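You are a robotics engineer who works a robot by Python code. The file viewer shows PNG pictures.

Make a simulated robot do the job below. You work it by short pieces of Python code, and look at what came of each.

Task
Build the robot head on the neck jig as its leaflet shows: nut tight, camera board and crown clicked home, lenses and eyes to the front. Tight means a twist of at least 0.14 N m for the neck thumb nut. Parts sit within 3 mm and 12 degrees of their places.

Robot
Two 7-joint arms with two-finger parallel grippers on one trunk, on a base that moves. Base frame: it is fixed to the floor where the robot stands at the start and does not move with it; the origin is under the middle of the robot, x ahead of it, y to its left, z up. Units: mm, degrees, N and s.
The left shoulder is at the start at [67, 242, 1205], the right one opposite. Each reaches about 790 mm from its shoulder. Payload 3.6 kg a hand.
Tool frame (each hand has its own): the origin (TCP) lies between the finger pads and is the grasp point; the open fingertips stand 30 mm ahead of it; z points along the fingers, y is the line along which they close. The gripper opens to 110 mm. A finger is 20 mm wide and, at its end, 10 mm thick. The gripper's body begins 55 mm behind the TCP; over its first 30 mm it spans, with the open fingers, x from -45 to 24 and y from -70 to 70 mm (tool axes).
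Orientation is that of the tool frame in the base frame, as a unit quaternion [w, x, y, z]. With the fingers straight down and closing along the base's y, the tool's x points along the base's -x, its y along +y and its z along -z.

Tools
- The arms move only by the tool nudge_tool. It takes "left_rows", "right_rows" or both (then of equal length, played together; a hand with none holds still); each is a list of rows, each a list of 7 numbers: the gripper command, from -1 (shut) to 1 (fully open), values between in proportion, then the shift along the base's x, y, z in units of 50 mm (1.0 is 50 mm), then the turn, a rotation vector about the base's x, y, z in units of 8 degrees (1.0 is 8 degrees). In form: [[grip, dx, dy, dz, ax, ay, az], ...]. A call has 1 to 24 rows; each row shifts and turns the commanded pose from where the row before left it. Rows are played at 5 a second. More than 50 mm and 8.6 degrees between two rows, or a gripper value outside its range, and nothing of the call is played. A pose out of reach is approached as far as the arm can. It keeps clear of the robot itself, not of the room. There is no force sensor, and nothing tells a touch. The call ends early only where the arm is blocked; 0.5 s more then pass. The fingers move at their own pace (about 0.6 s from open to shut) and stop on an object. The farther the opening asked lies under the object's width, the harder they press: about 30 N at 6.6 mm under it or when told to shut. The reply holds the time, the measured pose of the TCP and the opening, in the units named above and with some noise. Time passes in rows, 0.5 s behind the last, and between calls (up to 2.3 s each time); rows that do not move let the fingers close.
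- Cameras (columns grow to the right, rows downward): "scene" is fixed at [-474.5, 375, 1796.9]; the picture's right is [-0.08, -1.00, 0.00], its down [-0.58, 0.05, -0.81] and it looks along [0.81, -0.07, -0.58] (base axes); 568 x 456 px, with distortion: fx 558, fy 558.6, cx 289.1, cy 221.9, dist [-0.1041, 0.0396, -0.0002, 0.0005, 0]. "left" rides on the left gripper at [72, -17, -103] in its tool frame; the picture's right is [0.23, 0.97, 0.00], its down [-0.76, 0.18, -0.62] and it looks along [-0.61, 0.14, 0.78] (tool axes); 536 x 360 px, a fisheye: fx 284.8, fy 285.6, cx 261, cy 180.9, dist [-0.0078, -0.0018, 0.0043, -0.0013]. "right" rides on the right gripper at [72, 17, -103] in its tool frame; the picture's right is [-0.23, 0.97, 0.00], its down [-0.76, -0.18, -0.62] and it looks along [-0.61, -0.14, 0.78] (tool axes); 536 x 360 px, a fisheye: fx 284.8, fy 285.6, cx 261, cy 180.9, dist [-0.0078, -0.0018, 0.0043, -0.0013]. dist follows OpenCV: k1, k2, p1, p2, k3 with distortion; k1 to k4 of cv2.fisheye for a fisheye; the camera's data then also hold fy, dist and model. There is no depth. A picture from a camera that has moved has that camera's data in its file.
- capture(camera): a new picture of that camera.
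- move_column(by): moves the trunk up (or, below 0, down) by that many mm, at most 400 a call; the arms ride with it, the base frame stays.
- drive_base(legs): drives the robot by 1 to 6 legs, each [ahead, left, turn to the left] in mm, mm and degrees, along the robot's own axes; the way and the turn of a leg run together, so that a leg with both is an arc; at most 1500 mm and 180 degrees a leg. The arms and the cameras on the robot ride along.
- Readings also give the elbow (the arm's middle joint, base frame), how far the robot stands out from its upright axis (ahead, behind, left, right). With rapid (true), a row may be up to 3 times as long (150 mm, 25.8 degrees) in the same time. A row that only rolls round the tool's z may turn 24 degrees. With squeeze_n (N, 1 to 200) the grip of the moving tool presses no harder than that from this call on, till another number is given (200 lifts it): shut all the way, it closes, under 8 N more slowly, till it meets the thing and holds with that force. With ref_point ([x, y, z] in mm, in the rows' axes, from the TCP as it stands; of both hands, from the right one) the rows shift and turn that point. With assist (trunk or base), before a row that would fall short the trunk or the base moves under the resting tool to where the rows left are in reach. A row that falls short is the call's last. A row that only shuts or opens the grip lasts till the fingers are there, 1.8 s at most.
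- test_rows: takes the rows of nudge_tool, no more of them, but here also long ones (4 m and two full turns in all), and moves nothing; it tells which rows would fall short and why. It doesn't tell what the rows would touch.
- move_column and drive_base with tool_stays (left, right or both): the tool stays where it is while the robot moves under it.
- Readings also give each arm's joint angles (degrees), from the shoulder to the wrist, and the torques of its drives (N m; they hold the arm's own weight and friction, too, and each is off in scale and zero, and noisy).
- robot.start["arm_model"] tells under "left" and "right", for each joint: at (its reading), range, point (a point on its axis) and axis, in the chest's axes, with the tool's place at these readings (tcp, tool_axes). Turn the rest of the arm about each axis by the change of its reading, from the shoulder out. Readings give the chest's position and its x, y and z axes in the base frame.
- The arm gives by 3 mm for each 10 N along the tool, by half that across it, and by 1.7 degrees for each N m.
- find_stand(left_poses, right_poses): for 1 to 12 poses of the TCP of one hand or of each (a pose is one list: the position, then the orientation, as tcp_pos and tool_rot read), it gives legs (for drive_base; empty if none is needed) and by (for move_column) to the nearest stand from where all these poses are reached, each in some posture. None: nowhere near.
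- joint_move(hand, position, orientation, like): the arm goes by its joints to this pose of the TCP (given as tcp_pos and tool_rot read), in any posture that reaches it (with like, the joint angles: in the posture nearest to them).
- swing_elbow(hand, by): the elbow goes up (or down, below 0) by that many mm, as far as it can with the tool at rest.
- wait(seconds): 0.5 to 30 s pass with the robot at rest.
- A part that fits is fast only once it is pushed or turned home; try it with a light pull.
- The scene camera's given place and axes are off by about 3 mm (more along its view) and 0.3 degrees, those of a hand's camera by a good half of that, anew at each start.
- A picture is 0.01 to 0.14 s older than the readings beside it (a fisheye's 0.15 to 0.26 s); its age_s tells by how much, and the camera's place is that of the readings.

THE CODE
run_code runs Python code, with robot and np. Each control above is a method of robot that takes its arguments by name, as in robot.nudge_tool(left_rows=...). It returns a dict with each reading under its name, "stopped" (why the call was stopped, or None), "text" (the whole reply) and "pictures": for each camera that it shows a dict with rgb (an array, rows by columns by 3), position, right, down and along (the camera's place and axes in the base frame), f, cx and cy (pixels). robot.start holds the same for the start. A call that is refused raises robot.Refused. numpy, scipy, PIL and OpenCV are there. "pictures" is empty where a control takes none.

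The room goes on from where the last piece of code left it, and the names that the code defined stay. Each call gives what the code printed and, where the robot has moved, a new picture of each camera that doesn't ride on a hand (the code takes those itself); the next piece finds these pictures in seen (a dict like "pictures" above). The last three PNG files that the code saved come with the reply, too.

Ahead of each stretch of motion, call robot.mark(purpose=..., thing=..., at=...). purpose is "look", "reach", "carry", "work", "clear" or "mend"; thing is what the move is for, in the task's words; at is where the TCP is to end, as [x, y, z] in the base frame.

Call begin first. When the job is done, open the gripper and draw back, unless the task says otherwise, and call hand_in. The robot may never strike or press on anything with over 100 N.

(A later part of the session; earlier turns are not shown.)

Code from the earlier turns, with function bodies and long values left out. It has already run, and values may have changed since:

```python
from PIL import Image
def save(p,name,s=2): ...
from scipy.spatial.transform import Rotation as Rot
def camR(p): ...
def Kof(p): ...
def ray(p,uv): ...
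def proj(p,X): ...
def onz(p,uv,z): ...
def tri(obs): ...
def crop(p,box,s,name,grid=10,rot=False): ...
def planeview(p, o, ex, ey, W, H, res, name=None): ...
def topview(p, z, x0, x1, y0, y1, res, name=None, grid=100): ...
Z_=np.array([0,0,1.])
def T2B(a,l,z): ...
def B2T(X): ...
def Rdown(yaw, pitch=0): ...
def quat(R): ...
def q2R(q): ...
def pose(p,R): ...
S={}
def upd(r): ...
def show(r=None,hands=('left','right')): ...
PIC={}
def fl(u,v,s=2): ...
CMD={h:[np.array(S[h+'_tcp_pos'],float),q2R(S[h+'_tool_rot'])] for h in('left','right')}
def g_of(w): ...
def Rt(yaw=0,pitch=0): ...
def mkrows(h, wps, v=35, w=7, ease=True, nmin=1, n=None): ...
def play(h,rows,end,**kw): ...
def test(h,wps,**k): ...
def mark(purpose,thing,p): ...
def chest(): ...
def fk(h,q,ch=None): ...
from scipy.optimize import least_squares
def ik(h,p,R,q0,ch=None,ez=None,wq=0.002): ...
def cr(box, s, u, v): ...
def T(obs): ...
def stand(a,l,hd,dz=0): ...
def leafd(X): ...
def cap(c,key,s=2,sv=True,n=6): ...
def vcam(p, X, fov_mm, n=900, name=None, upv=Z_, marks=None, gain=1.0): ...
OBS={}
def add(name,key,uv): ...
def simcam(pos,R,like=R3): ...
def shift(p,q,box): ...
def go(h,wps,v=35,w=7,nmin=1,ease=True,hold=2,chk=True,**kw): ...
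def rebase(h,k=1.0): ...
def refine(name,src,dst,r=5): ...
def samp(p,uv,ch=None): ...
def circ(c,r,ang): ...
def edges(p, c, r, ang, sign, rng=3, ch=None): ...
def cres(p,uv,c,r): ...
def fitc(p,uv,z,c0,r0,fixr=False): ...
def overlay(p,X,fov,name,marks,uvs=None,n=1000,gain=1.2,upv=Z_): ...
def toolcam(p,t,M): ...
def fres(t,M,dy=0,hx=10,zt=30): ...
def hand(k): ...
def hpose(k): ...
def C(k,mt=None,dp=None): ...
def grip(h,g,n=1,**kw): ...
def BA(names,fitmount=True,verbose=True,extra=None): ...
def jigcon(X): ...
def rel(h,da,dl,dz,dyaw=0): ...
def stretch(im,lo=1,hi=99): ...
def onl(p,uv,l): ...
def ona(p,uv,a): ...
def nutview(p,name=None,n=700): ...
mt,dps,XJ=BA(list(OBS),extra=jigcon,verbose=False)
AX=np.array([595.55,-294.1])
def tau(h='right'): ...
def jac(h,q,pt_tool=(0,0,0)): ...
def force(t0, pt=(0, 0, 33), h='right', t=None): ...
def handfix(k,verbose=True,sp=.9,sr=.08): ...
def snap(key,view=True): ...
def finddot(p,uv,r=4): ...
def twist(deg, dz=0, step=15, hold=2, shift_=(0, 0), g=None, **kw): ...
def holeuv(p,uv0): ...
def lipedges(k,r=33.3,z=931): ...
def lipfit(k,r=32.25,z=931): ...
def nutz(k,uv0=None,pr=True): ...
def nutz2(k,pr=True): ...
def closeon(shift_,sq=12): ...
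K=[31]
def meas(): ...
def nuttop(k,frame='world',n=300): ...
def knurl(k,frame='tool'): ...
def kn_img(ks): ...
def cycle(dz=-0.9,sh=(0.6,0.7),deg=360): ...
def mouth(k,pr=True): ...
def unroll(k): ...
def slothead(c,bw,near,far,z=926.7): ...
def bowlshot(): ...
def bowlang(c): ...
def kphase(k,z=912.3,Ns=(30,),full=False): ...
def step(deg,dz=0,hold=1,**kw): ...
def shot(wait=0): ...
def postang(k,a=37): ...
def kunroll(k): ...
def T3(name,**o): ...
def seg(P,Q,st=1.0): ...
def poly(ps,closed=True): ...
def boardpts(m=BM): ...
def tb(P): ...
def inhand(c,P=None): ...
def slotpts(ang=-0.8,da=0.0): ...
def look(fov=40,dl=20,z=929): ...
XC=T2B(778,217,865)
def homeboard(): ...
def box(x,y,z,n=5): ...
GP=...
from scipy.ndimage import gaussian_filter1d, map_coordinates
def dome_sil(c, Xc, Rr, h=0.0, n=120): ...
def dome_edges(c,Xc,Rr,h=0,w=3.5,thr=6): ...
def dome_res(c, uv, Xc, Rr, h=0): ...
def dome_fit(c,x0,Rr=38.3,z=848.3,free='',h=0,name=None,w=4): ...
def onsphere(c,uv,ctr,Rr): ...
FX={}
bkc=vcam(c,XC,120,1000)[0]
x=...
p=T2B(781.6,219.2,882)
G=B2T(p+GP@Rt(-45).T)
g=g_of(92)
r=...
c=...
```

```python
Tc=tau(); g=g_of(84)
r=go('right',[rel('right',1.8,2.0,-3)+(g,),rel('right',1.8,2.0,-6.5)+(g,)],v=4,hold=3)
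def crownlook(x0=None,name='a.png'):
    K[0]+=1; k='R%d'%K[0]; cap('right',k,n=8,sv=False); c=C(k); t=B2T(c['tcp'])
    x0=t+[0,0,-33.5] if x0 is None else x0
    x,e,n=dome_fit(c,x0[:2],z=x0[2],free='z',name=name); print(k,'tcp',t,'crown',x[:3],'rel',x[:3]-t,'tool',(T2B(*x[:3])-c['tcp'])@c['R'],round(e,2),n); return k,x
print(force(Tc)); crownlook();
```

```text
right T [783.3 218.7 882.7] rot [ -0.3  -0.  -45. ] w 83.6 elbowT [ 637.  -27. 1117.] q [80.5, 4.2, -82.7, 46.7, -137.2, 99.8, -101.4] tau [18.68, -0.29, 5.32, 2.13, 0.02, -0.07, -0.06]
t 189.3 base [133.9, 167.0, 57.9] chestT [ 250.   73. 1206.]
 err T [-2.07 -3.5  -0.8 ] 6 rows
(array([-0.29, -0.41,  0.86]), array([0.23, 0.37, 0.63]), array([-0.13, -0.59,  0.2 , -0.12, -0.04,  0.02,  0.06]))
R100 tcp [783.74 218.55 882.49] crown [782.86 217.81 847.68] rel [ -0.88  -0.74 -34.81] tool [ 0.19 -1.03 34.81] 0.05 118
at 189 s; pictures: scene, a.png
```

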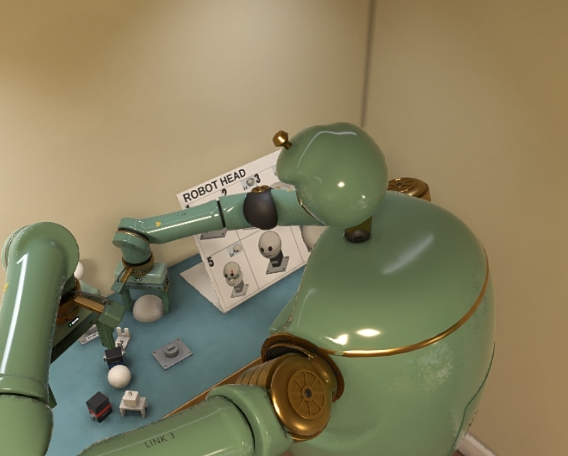

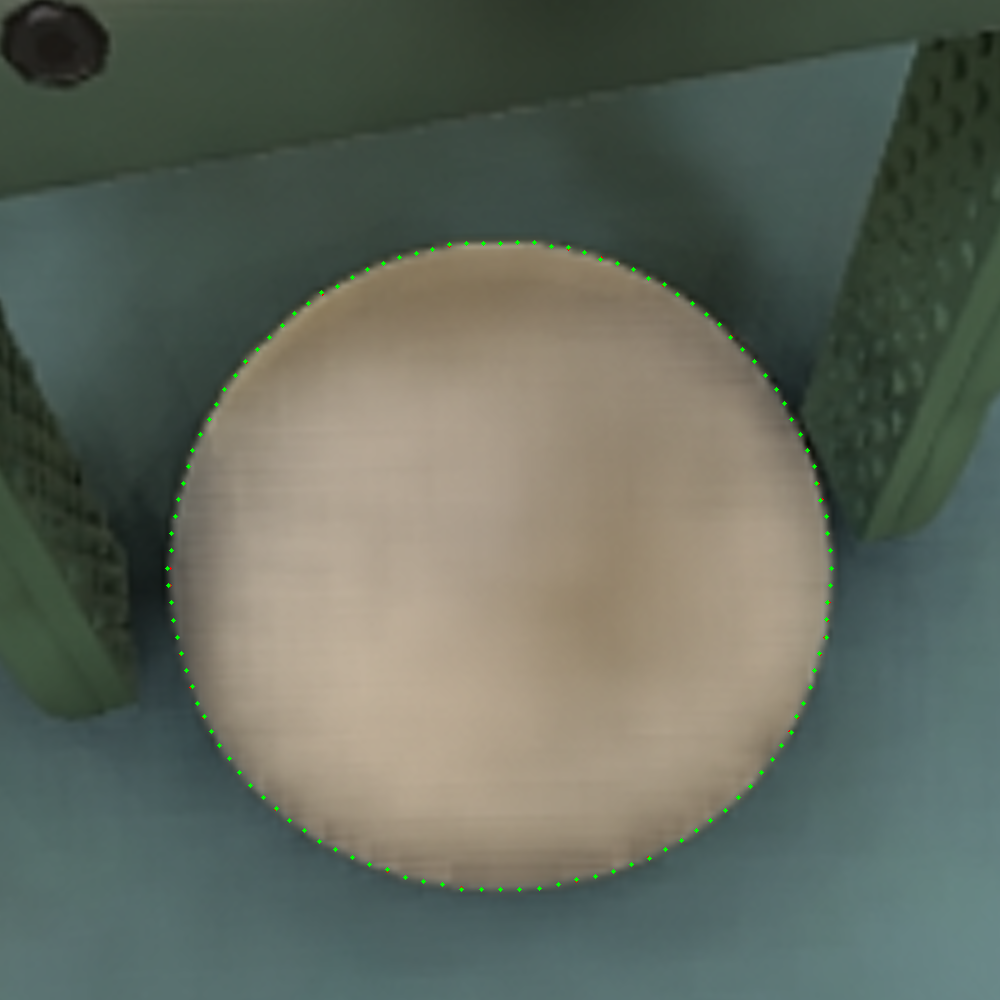

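```python
r=go('right',[rel('right',-0.6,-0.5,-2.0)+(g_of(83),)],v=4,hold=2)
print(force(Tc)); crownlook()
grip('right',-1,1,squeeze_n=8); upd(robot.wait(seconds=0.5)); show(None,('right',))
print(force(Tc)); crownlook();
```

```text
right T [783.3 218.5 880.3] rot [ -0.3  -0.  -45. ] w 83.6 elbowT [ 636.  -26. 1114.] q [80.3, 4.4, -82.8, 47.2, -137.3, 99.6, -100.9] tau [18.24, -0.8, 5.4, 1.46, 0.02, -0.08, -0.06]
t 190.1 base [133.9, 167.0, 57.9] chestT [ 250.   73. 1206.]
 err T [-1.5  -3.22 -1.2 ] 3 rows
(array([-0.32, -0.55,  1.66]), array([0.23, 0.37, 0.63]), array([-0.07, -0.1 , -0.01,  0.51, -0.03,  0.01,  0.06]))
R101 tcp [782.8  218.88 880.4 ] crown [782.22 218.63 847.22] rel [ -0.59  -0.26 -33.18] tool [ 0.31 -0.48 33.18] 0.05 118
right T [783.7 218.3 880.6] rot [ -0.3  -0.  -45. ] w 75.7 elbowT [ 630.  -28. 1110.] q [79.6, 4.5, -80.5, 47.5, -140.0, 101.2, -101.9] tau [17.86, -0.93, 5.18, 1.83, -0.04, -0.13, -0.07]
t 191.1 base [133.9, 167.0, 57.9] chestT [ 252.   73. 1205.]
right T [783.5 218.3 880.6] rot [ -0.3  -0.  -45. ] w 75.6 elbowT [ 630.  -28. 1110.] q [79.5, 4.5, -80.5, 47.5, -140.0, 101.1, -101.8] tau [17.79, -0.71, 5.17, 2.41, 0.11, 0.07, -0.03]
t 191.6 base [133.9, 167.0, 57.8] chestT [ 251.   73. 1205.]
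(array([ 0.4 , -0.26,  1.87]), array([0.23, 0.38, 0.63]), array([-0.01, -0.31,  0.11, -0.38, -0.  ,  0.01,  0.03]))
R102 tcp [783.1  218.72 880.7 ] crown [783.02 218.36 847.86] rel [ -0.08  -0.36 -32.84] tool [-0.13 -0.18 32.84] 0.06 118
at 192 s; pictures: scene, a.png
```

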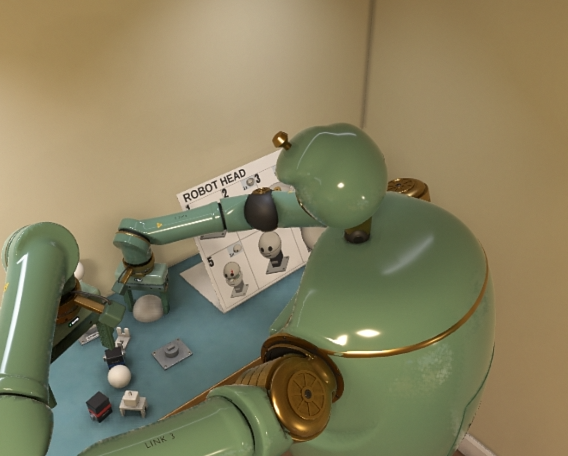

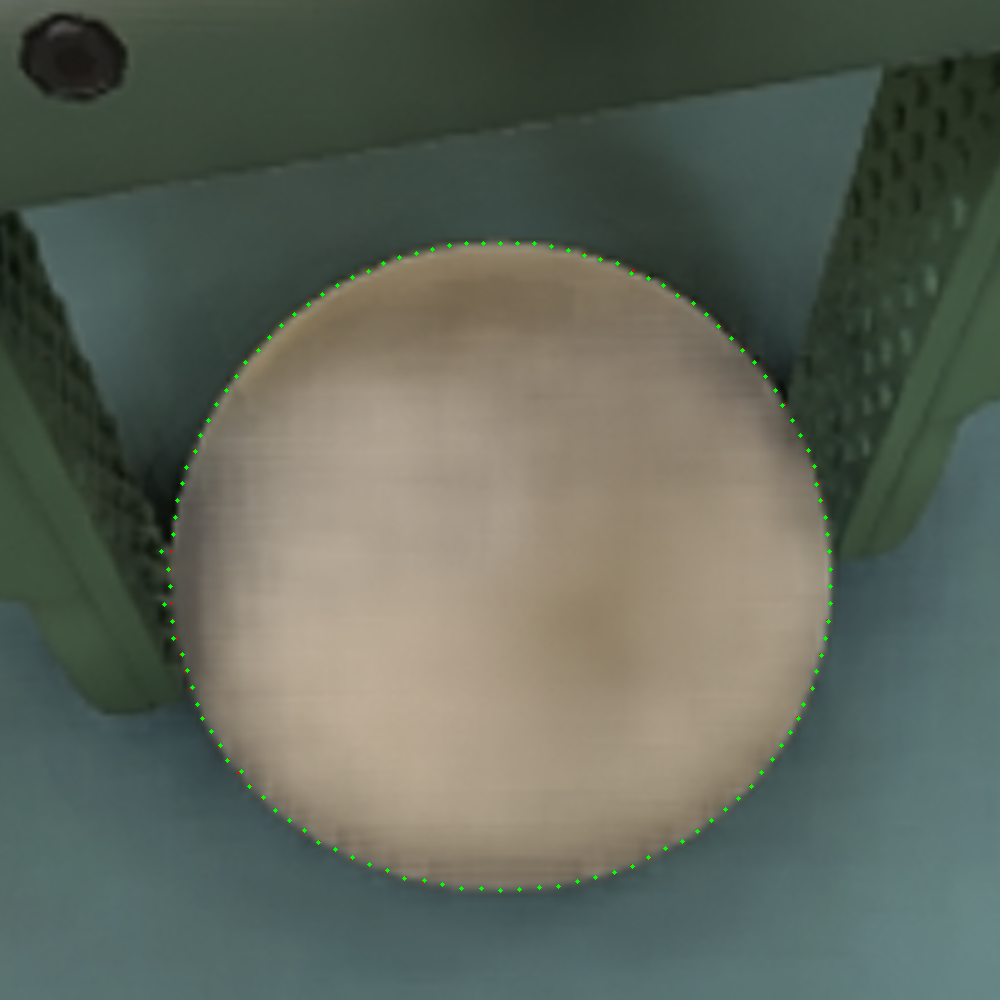

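```python
mark('carry','crown',T2B(595.6,-294.1,960))
r=go('right',[rel('right',0,0,6)],v=3,hold=2)
crownlook()
upd(robot.wait(seconds=1.5)); print(S['right_grip_width'])
crownlook();
```

```text
right T [782.2 218.  884.9] rot [ -0.4  -0.  -45. ] w 75.6 elbowT [ 636.  -26. 1115.] q [80.1, 4.7, -80.6, 47.9, -139.8, 101.8, -101.9] tau [19.06, -1.63, 5.39, 1.96, 0.04, 0.05, -0.08]
t 192.7 base [133.9, 167.0, 57.9] chestT [ 252.   73. 1205.]
 err T [-2.57 -3.68 -2.6 ] 5 rows
R103 tcp [782.63 217.85 885.25] crown [782.51 217.47 852.43] rel [ -0.13  -0.37 -32.82] tool [-0.1  -0.17 32.82] 0.08 118
75.6
R104 tcp [782.64 217.85 885.25] crown [782.51 217.47 852.43] rel [ -0.12  -0.38 -32.83] tool [-0.1  -0.18 32.83] 0.1 118
at 194 s; pictures: scene, a.png
```

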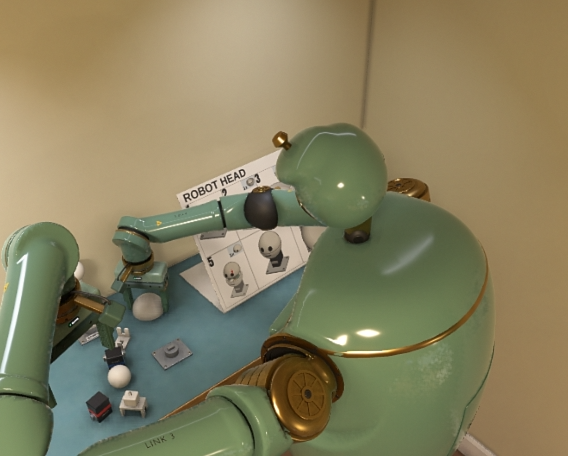

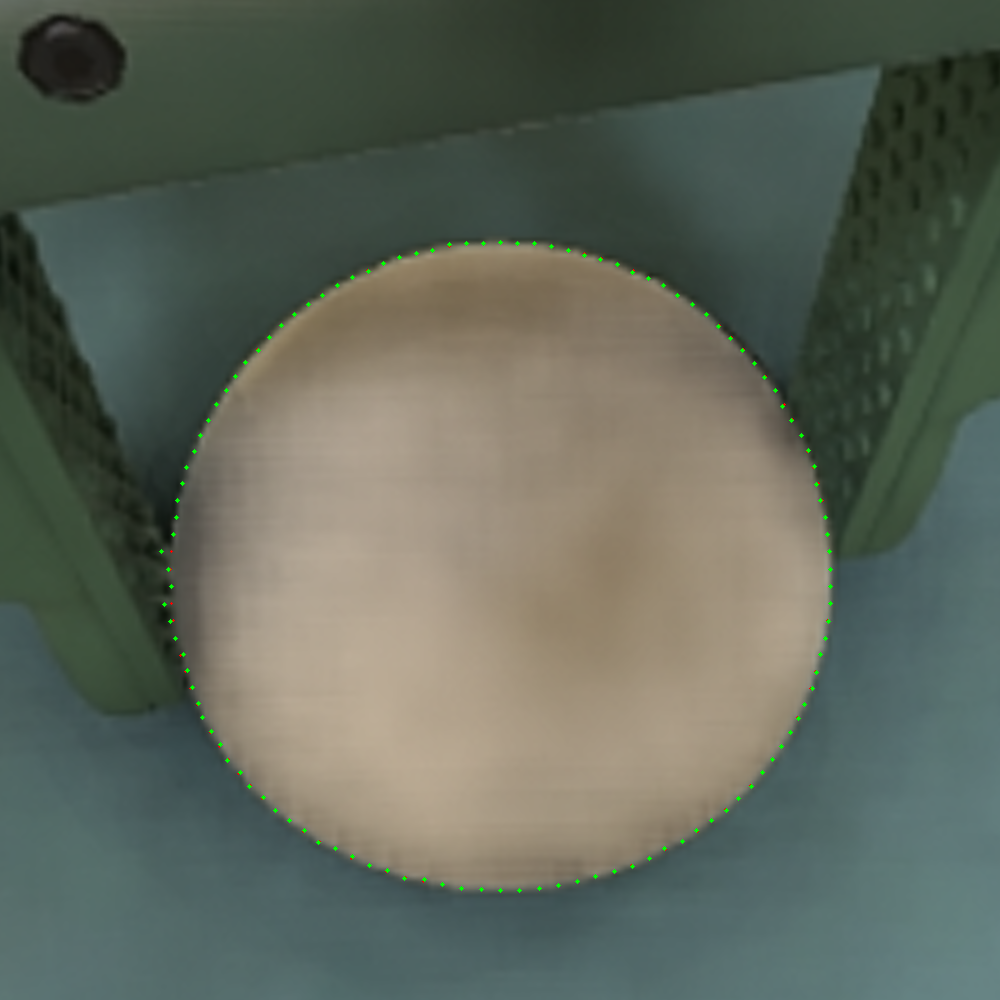

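```python
WP=[(T2B(780,220,915),Rt(-45)),(T2B(755,216,950),Rt(-47)),(T2B(695,200,978),Rt(-54)),(T2B(636,130,992),Rt(-70)),(T2B(617,0,1000),Rt(-92)),(T2B(624,-160,1000),Rt(-118)),(T2B(606,-262,1000),Rt(-133)),(T2B(597.3,-291,997),Rt(-135.3))]
rows,_=mkrows('right',WP,v=31,w=6); p=CMD['right'][0].copy(); R=CMD['right'][1].copy(); q=S['right_joint angles']; mn=[]
for row in rows:
    p=p+np.array(row[1:4])*50; R=Rot.from_rotvec(np.array(row[4:])*8,degrees=True).as_matrix()@R
    mn.append(int(leafd(p+GP@R.T).min()))
print(len(rows),mn)
big,_=mkrows('right',WP,v=45,w=8); t=robot.test_rows(right_rows=big)['text']; print(len(big),t)
```

```text
23 [45, 44, 51, 69, 85, 81, 68, 59, 40, 31, 36, 42, 45, 44, 44, 45, 45, 46, 53, 60, 67, 75, 79]
16 every row is in reach
at 194 s; pictures: scene
```

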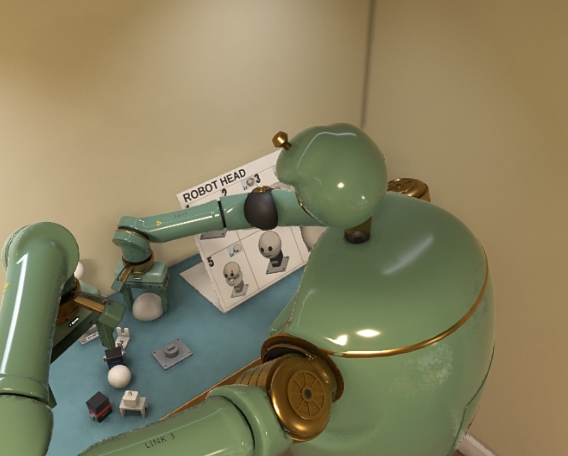

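```python
r=go('right',WP,v=31,w=6,hold=1)
upd(robot.wait(seconds=0.5))
def crownjig(fov=110):
    K[0]+=1; k='R%d'%K[0]; c=snap(k); t=B2T(c['tcp']); x0=t+[0,0,-32.8]
    x,e,n=dome_fit(c,x0[:2],z=x0[2],free='z',w=2.5); XT=B2T(c['tcp']+c['R']@np.array([-0.1,-0.18,32.83]))
    print(k,'tcp',t,'crown fit',x[:3],'by grip',XT,'tool',(T2B(*x[:3])-c['tcp'])@c['R'],round(e,2),n,'w',S['right_grip_width'],[n for n in OBS if k in OBS[n]])
    tt=np.radians(np.arange(0,360,3)); ring=lambda r,z: tb(np.c_[AX[0]+r*np.cos(tt),AX[1]+r*np.sin(tt),z+0*tt])
    overlay(c,T2B(*AX,935),fov,'a.png',[ring(38.3,926.5),ring(32.15,931)]+list(dome_sil(c,T2B(*XT),38.3)),gain=1.0)
    return k,XT
k,XT=crownjig(130)
im=Image.fromarray(PIC[k]['rgb'][::-1,::-1]); im.resize((1072,720),Image.LANCZOS).save('b.png')
```

```text
right T [ 595.6 -294.9  995.8] rot [  -0.3   -0.  -135.3] w 75.6 elbowT [ 373. -448. 1286.] q [62.2, 119.7, -71.6, 135.5, -110.7, 82.1, -28.0] tau [0.44, 7.02, 6.58, 0.19, -0.08, 0.07, 0.01]
t 199.4 base [133.9, 167.0, 57.9] chestT [ 250.   73. 1208.]
 err T [-1.69 -3.93 -1.2 ] 24 rows
R105 dp [ 0.77  0.11 -0.14] [ 0.01 -0.01 -0.  ] tcp [ 597.22 -294.26  995.69]
R105 tcp [ 597.22 -294.26  995.69] crown fit [ 597.06 -294.15  963.  ] by grip [ 596.9  -294.29  962.86] tool [ 0.11 -0.17 32.69] 0.1 85 w 75.6 ['sBL']
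at 200 s; pictures: scene, a.png, b.png
```

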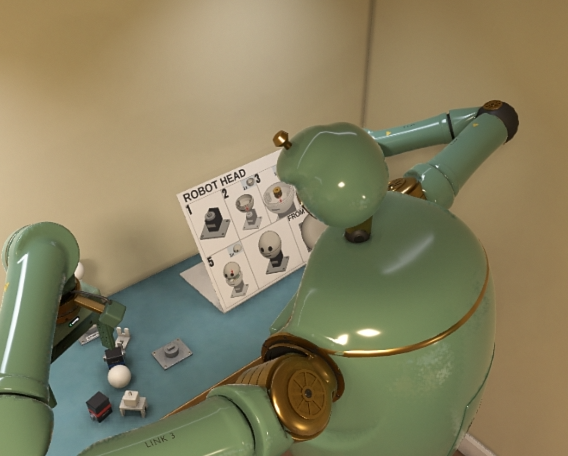

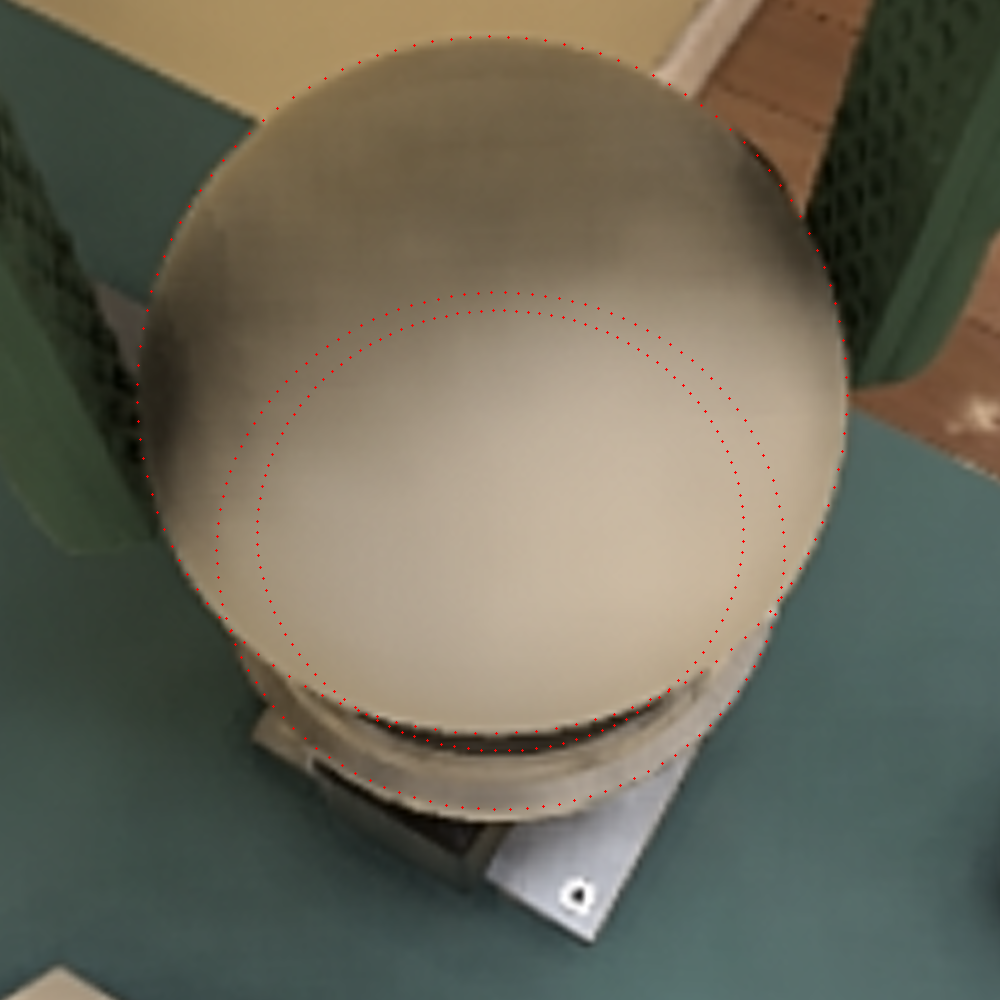

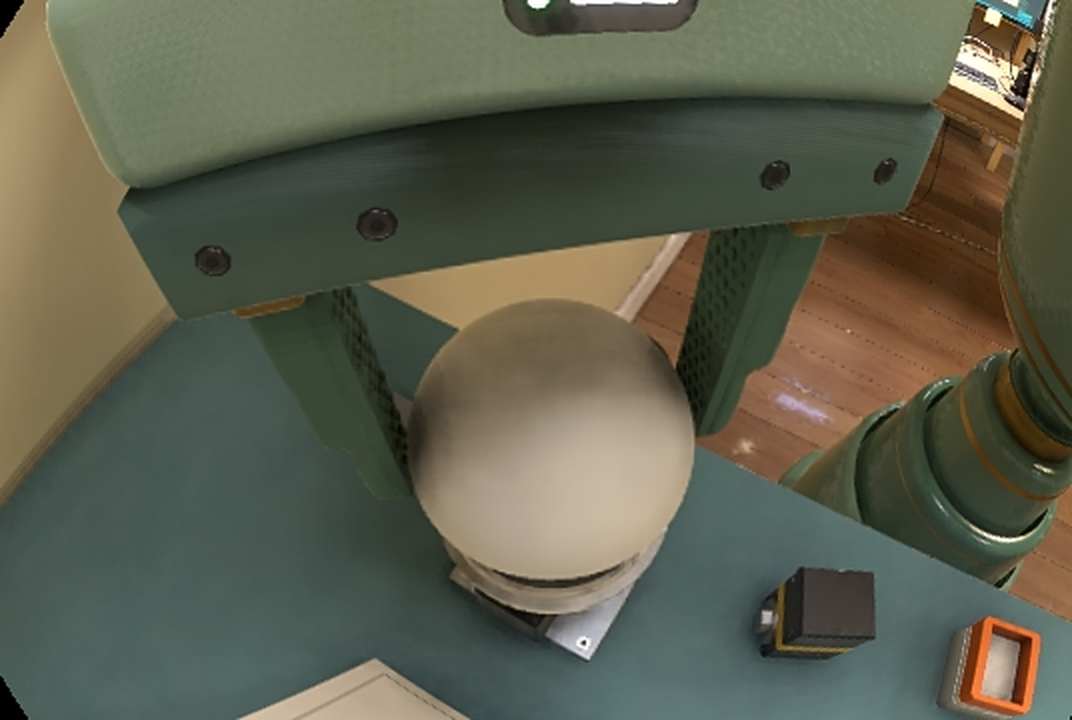

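```python
Tc=tau()
r=go('right',[rel('right',-1.2,0.2,-8),rel('right',-1.2,0.2,-28.8)],v=8,hold=3)
print(force(Tc)); k,XT=crownjig(100)
```

```text
right T [ 594.9 -293.4  967.4] rot [  -0.3   -0.  -135.3] w 75.6 elbowT [ 380. -446. 1280.] q [60.9, 117.6, -76.5, 135.1, -113.9, 76.8, -24.1] tau [1.77, 8.11, 6.1, -0.01, 0.02, -0.01, -0.03]
t 201.5 base [133.9, 167.0, 57.9] chestT [ 250.   73. 1208.]
 err T [-1.24 -2.6  -0.8 ] 8 rows
(array([ 0.14,  0.09, -1.97]), array([0.26, 0.34, 1.11]), array([-0.66, -1.19,  0.65, -0.04, -0.02,  0.04,  0.02]))
R106 dp [ 0.5  -0.57 -0.07] [-0.   -0.01 -0.  ] tcp [ 595.99 -294.45  967.35]
R106 tcp [ 595.99 -294.45  967.35] crown fit [ 595.82 -294.35  934.59] by grip [ 595.67 -294.47  934.52] tool [ 0.09 -0.16 32.76] 0.05 89 w 75.6 ['sBL']
at 202 s; pictures: scene, a.png
```

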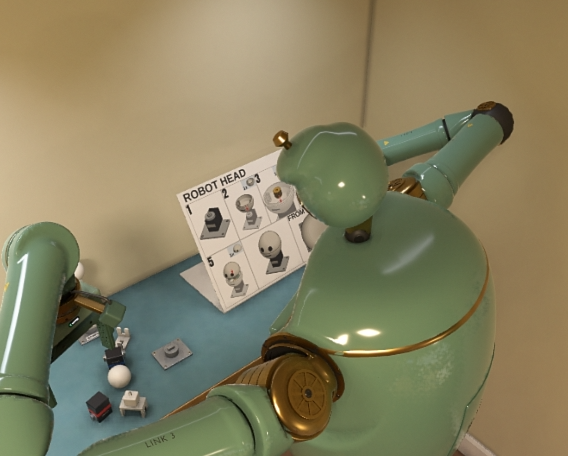

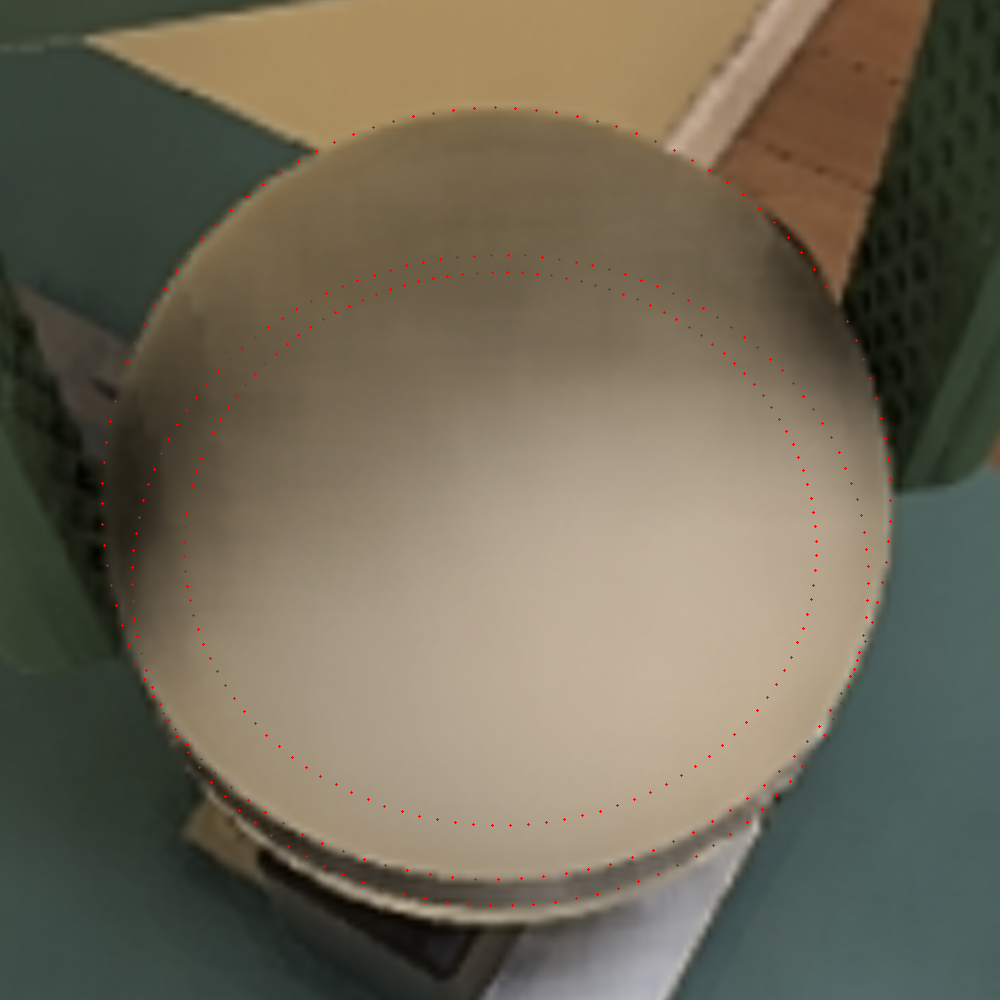

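```python
Tc=tau()
mark('work','crown',T2B(595.8,-294.1,959.3))
r=go('right',[rel('right',0.1,0.35,-2),rel('right',0.1,0.35,-6.0)],v=2.5,ease=False,hold=3)
print(force(Tc)); k,XT=crownjig(100)
```

```text
right T [ 595.1 -292.9  961.6] rot [  -0.3   -0.  -135.3] w 75.6 elbowT [ 387. -447. 1283.] q [60.6, 117.0, -77.6, 134.9, -114.7, 75.6, -23.2] tau [1.33, 7.81, 5.86, 0.36, 0.03, 0.02, -0.05]
t 202.8 base [133.9, 167.0, 57.9] chestT [ 249.   73. 1208.]
 err T [-1.07 -2.41 -0.6 ] 6 rows
(array([ 0.17, -0.05,  1.37]), array([0.26, 0.34, 1.11]), array([ 0.18,  0.1 , -0.12, -0.32,  0.02, -0.  ,  0.02]))
R107 dp [-0.46 -1.03 -0.59] [-0.03 -0.01 -0.1 ] tcp [ 594.98 -294.13  960.81]
R107 tcp [ 594.98 -294.13  960.81] crown fit [ 594.74 -294.1   928.  ] by grip [ 594.68 -294.18  927.98] tool [-0.   -0.19 32.81] 0.1 91 w 75.6 ['sBL', 'sBR']
at 203 s; pictures: scene, a.png
```

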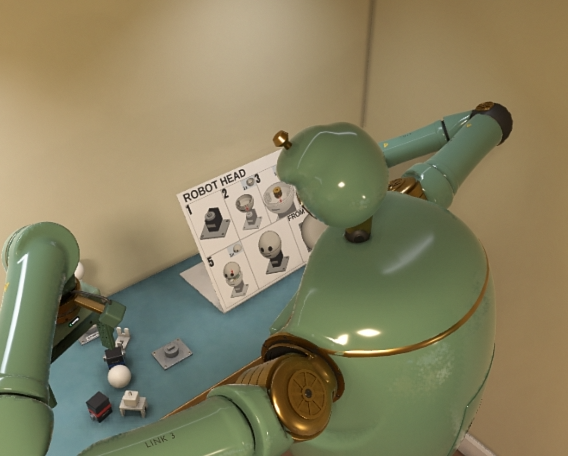

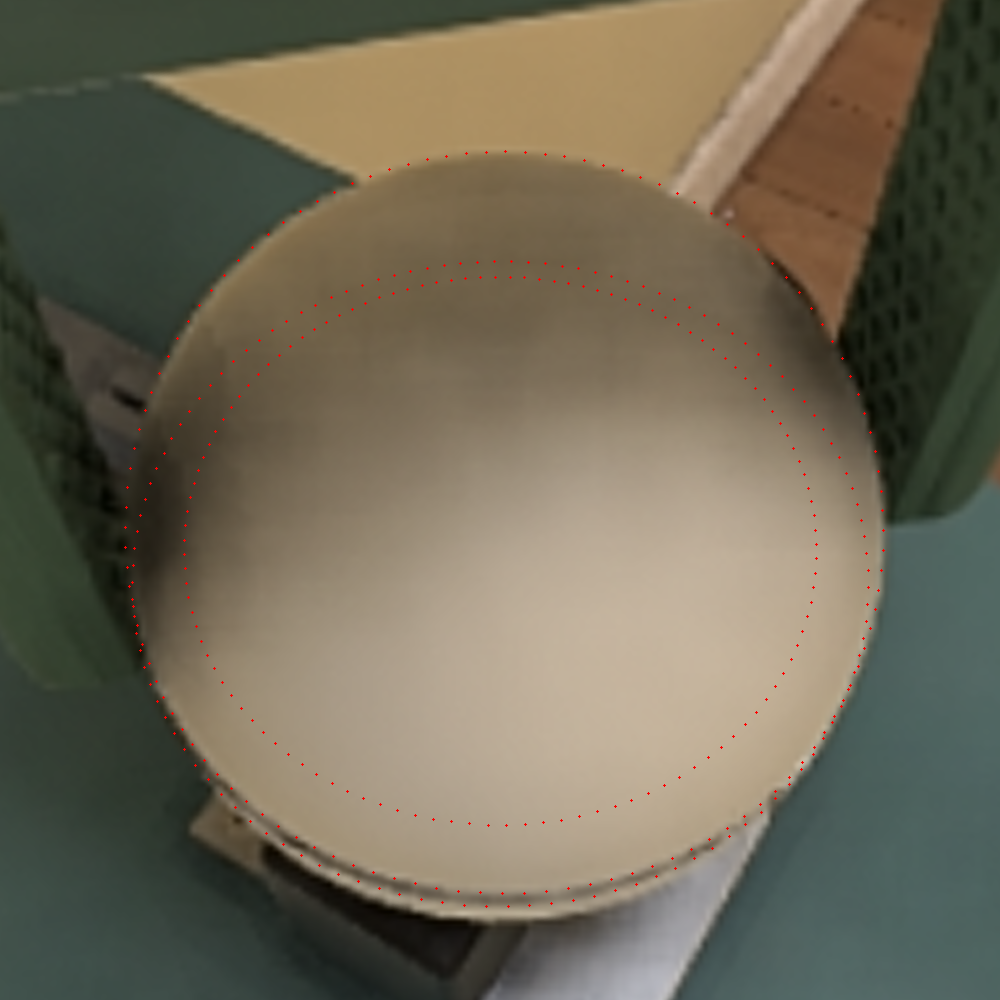

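```python
OBS['sBR'].pop('R107',None); handfix('R107')
def snap1(key):
    p=cap('right',key,n=8,sv=False); c=C(key); u=finddot(p,proj(c,T2B(*XJ['sBL']))[0])
    if u is not None: add('sBL',key,u); handfix(key)
    return C(key)
snap_old=snap; snap=snap1
Tc=(Tc+tau())/2
r=go('right',[rel('right',0,0,-3.8)],v=2,ease=False,hold=3)
print(force(Tc)); k,XT=crownjig(100)
vcam(C(k),T2B(*AX,935),100,1000,'b.png');
```

```text
R107 dp [ 0.17 -1.14  0.02] [-0.01 -0.01 -0.  ] tcp [ 595.6  -294.24  961.43]
right T [ 594.1 -294.5  960.3] rot [  -0.2   -0.1 -135.3] w 75.6 elbowT [ 386. -446. 1281.] q [60.5, 116.9, -77.8, 134.9, -114.9, 75.2, -22.9] tau [0.04, 7.42, 4.32, 1.19, 0.38, 0.35, -0.05]
t 203.9 base [133.9, 167.0, 57.9] chestT [ 250.   73. 1208.]
 err T [-2.1  -4.01  1.9 ] 5 rows
(array([ 2.17, -0.51,  4.81]), array([0.26, 0.34, 1.12]), array([ 0.23, -0.17, -0.07, -0.38,  0.02,  0.01,  0.01]))
R108 dp [ 1.2  -0.18 -0.24] [ 0.01 -0.02 -0.01] tcp [ 596.35 -294.43  959.92]
R108 tcp [ 596.35 -294.43  959.92] crown fit [ 597.04 -294.02  927.66] by grip [ 596.14 -294.45  927.09] tool [ 0.84  0.15 32.26] 0.21 92 w 75.6 ['sBL']
at 204 s; pictures: scene, a.png, b.png
```

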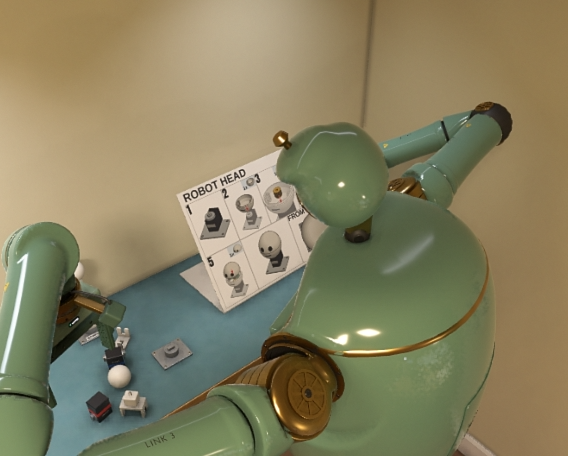

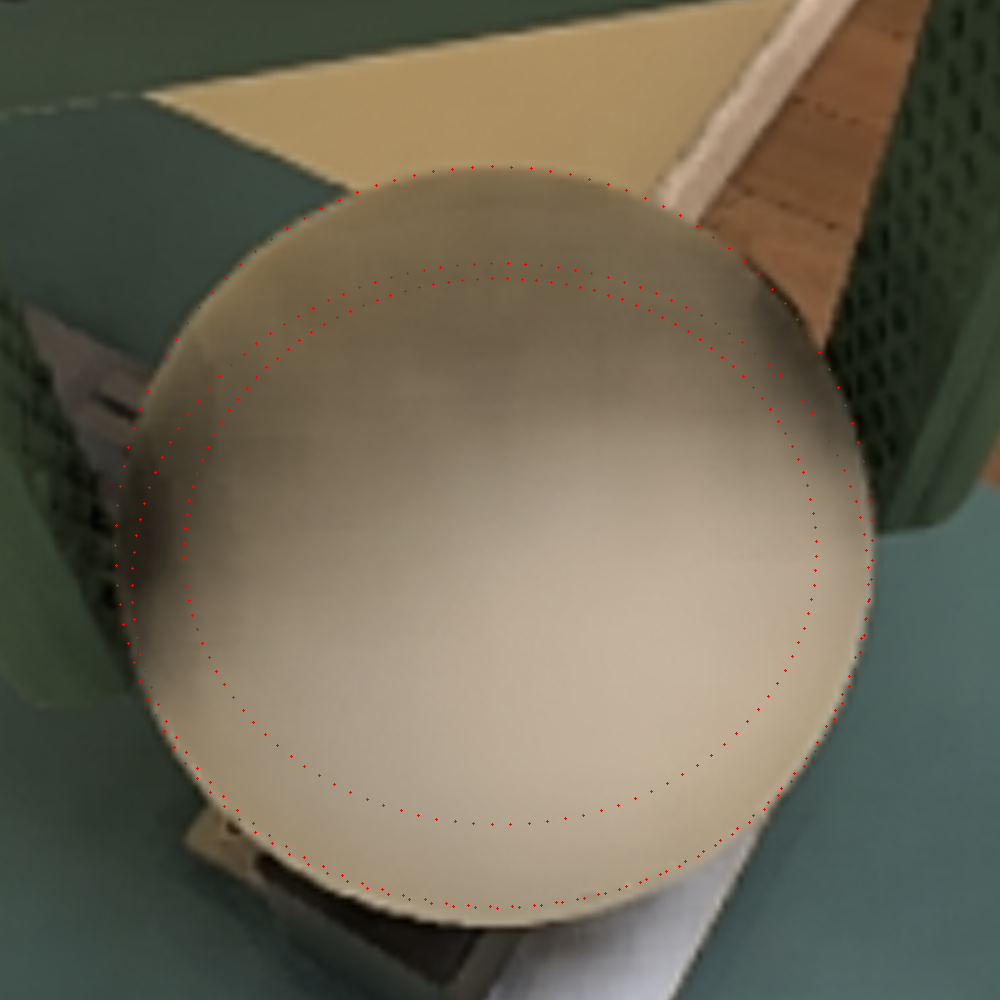

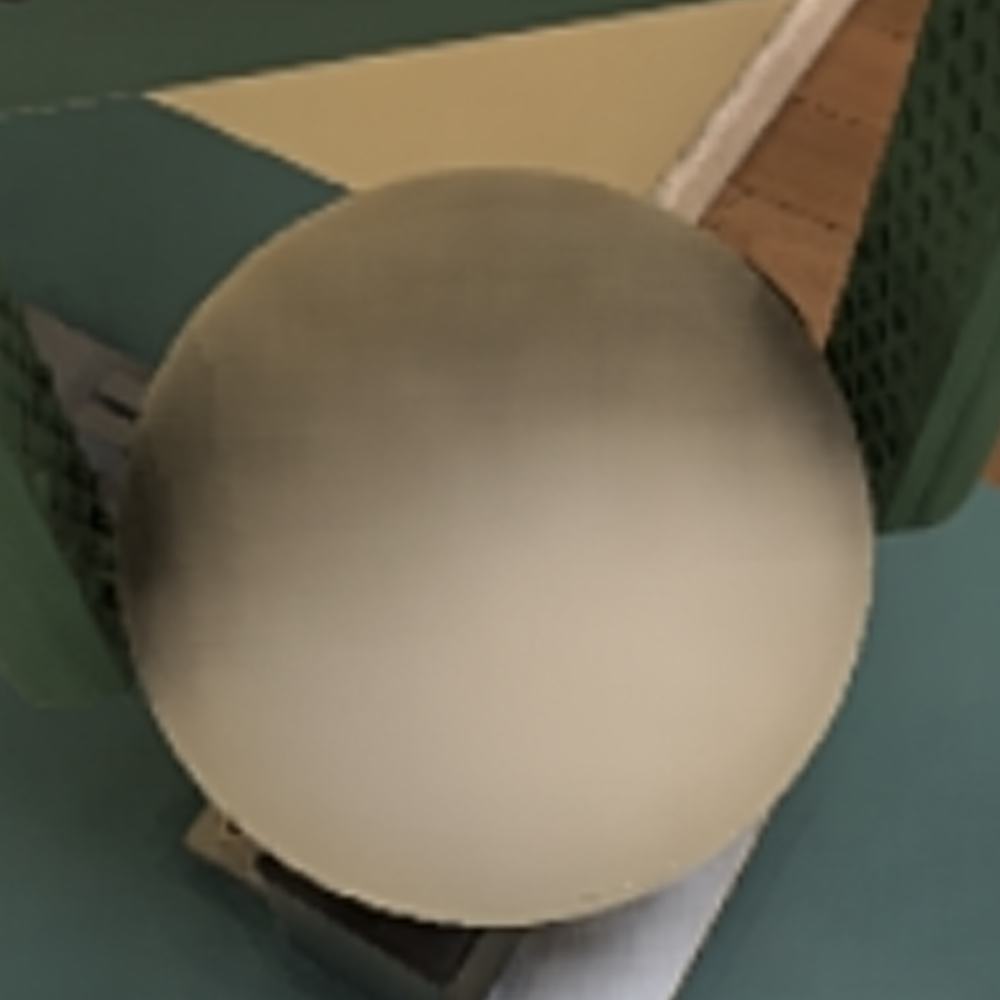

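```python
r=go('right',[rel('right',0,0,-2.5)],v=1.5,ease=False,hold=3)
print(force(Tc)); k,XT=crownjig(100)
```

```text
right T [ 593.6 -294.2  957.3] rot [  -0.    -0.6 -135.5] w 75.4 elbowT [ 389. -451. 1278.] q [60.4, 116.7, -78.3, 134.8, -115.4, 74.7, -22.4] tau [-0.38, 6.22, 3.91, 1.01, 0.34, 0.28, -0.14]
t 205.0 base [133.9, 167.0, 57.9] chestT [ 249.   73. 1208.]
 err T [-2.56 -3.8   1.4 ] 5 rows
(array([ 1.71, -0.69,  8.1 ]), array([0.27, 0.34, 1.12]), array([ 0.25,  0.48, -0.25, -0.27,  0.03, -0.02,  0.1 ]))
R109 dp [ 1.15  0.35 -0.25] [ 0.01 -0.01 -0.  ] tcp [ 595.57 -294.2   956.74]
R109 tcp [ 595.57 -294.2   956.74] crown fit [ 596.65 -293.59  926.86] by grip [ 595.45 -294.33  923.91] tool [ 1.26  0.15 29.88] 0.26 88 w 75.4 ['sBL']
at 205 s; pictures: scene, a.png
```

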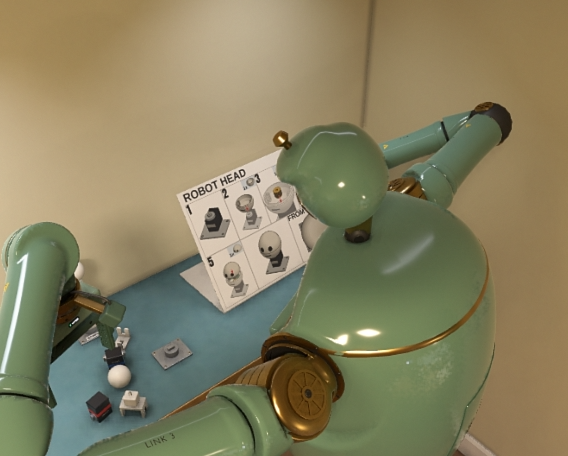

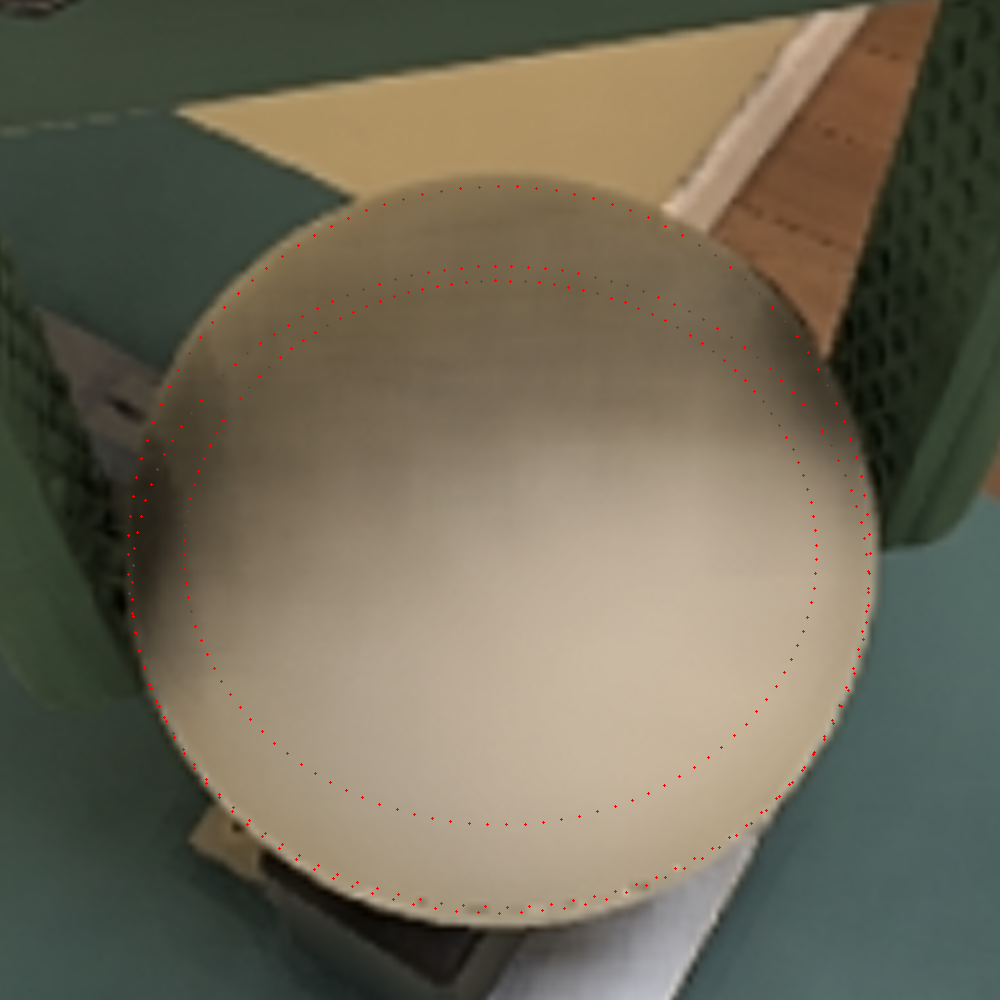

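```python
r=go('right',[rel('right',0,0,3.6)],v=1.8,ease=False,hold=3)
print(force(Tc)); k,XT=crownjig(100)
vcam(C(k),T2B(*AX,935),100,1000,'b.png');
```

```text
right T [ 593.6 -294.3  957.4] rot [  -0.1    0.  -135.5] w 75.4 elbowT [ 383. -446. 1278.] q [60.4, 116.9, -78.2, 134.9, -115.1, 74.7, -22.6] tau [1.03, 8.38, 6.19, 0.63, 0.32, 0.58, -0.07]
t 206.3 base [133.9, 167.0, 57.9] chestT [ 251.   73. 1208.]
 err T [-2.62 -3.88 -2.1 ] 6 rows
(array([ 2.88,  0.58, -3.76]), array([0.26, 0.34, 1.12]), array([ 0.32,  0.46, -0.29,  0.02,  0.01, -0.02,  0.03]))
R110 dp [ 1.49 -0.16 -0.3 ] [ 0.01 -0.02 -0.01] tcp [ 595.85 -294.64  956.8 ]
R110 tcp [ 595.85 -294.64  956.8 ] crown fit [ 596.84 -293.88  926.99] by grip [ 595.62 -294.61  923.97] tool [ 1.28  0.15 29.8 ] 0.26 86 w 75.4 ['sBL']
at 206 s; pictures: scene, a.png, b.png
```

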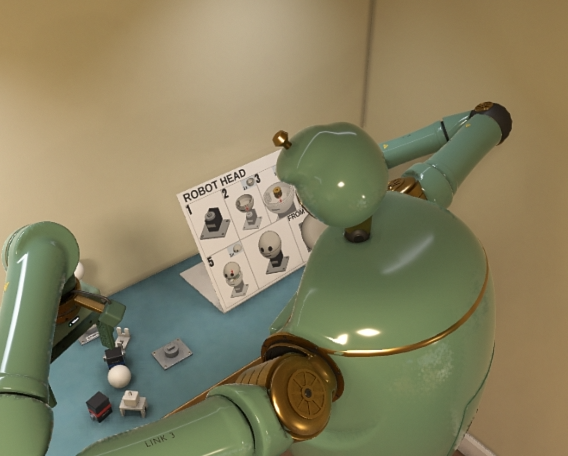

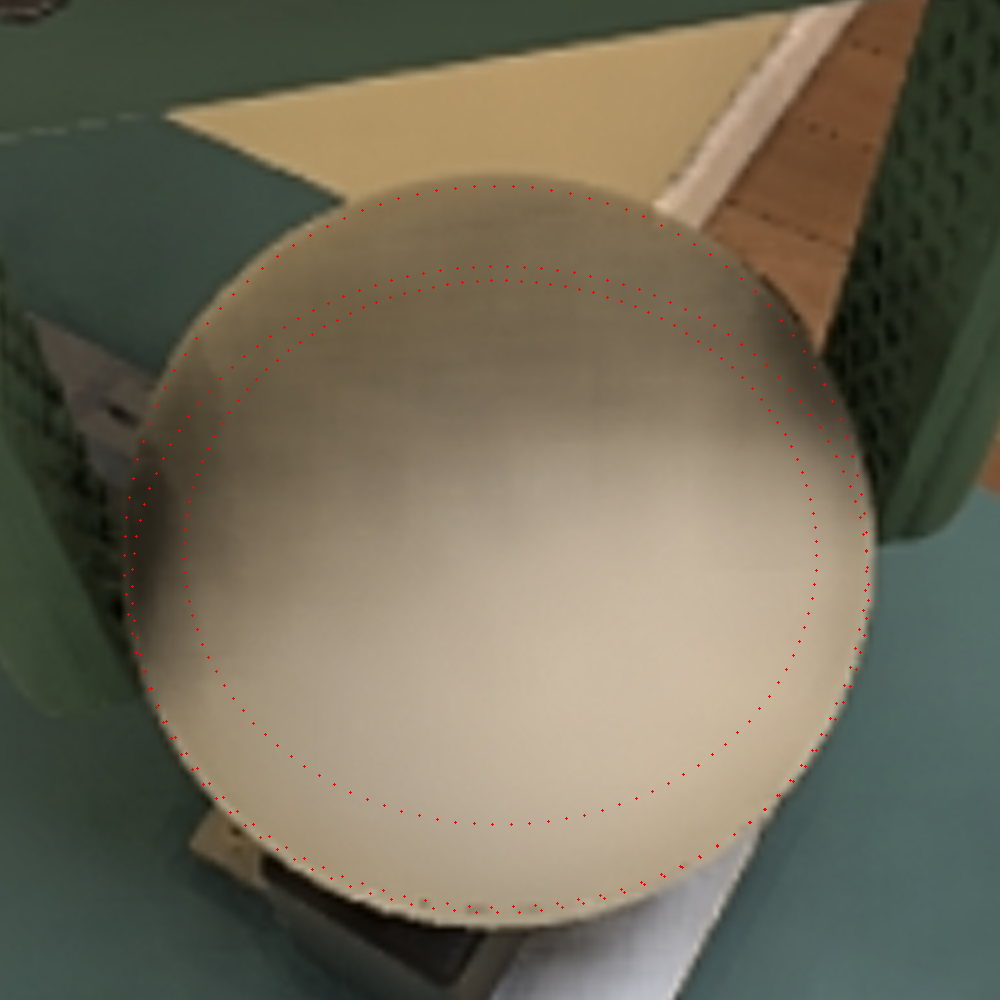

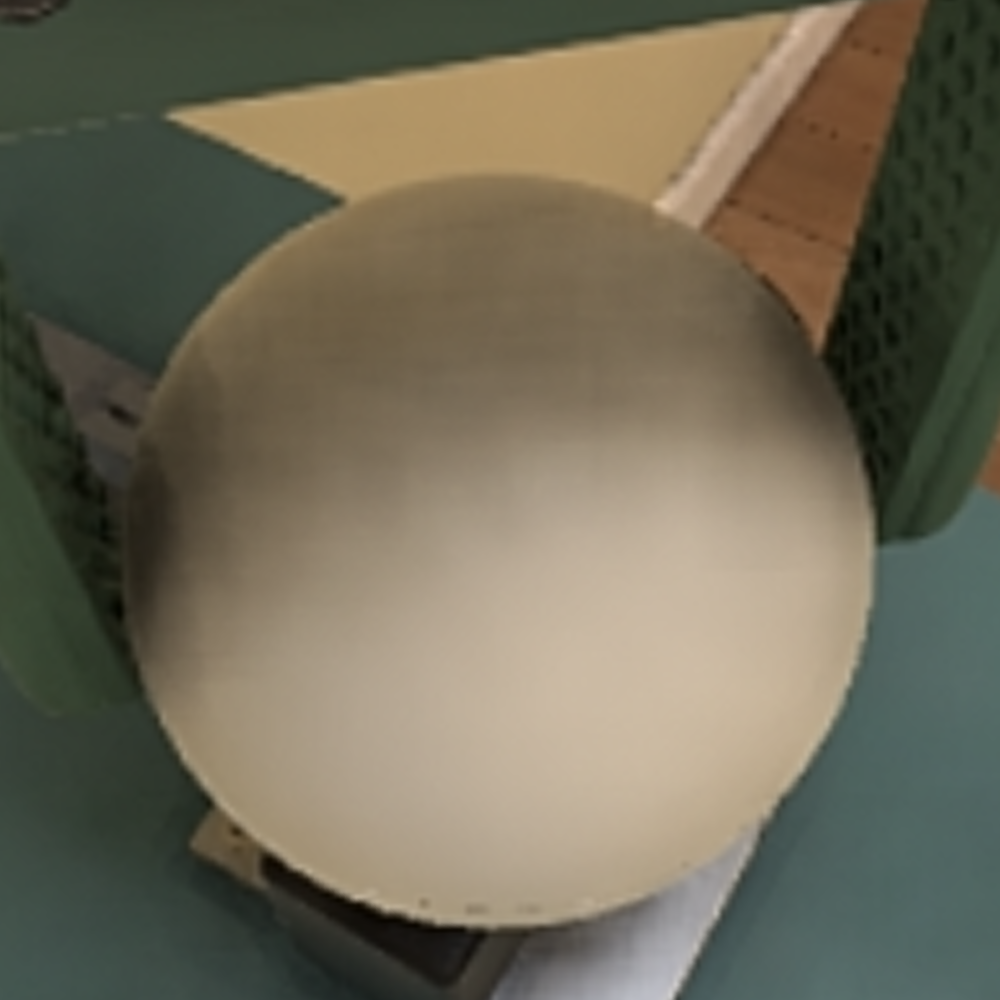

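```python
r=go('right',[rel('right',0,0,0.8)],v=1.8,ease=False,hold=3)
print(force(Tc)); k,XT=crownjig(100)
vcam(C(k),T2B(*AX,935),100,1000,'b.png');
```

```text
right T [ 593.6 -294.3  957.4] rot [  -0.1    0.  -135.5] w 75.4 elbowT [ 383. -446. 1278.] q [60.4, 116.8, -78.2, 134.9, -115.1, 74.7, -22.6] tau [1.0, 8.47, 5.86, 1.03, 0.28, 0.52, -0.1]
t 207.2 base [133.9, 167.0, 57.9] chestT [ 251.   74. 1208.]
 err T [-2.62 -3.88 -2.9 ] 4 rows
(array([ 2.63,  0.5 , -2.54]), array([0.26, 0.34, 1.12]), array([ 0.23,  0.16, -0.15, -0.41,  0.03, -0.01,  0.06]))
R111 dp [ 1.45 -0.2  -0.29] [ 0.01 -0.02 -0.01] tcp [ 595.81 -294.68  956.81]
numpy/_core/fromnumeric.py:3860: RuntimeWarning: Mean of empty slice.
  return _methods._mean(a, axis=axis, dtype=dtype,
numpy/_core/_methods.py:144: RuntimeWarning: invalid value encountered in scalar divide
  ret = ret.dtype.type(ret / rcount)
R111 tcp [ 595.81 -294.68  956.81] crown fit [ 626.22 -238.56 1057.07] by grip [ 595.59 -294.66  923.98] tool [  60.9   -18.64 -100.34] nan 0 w 75.4 ['sBL']
at 207 s; pictures: scene, a.png, b.png
```

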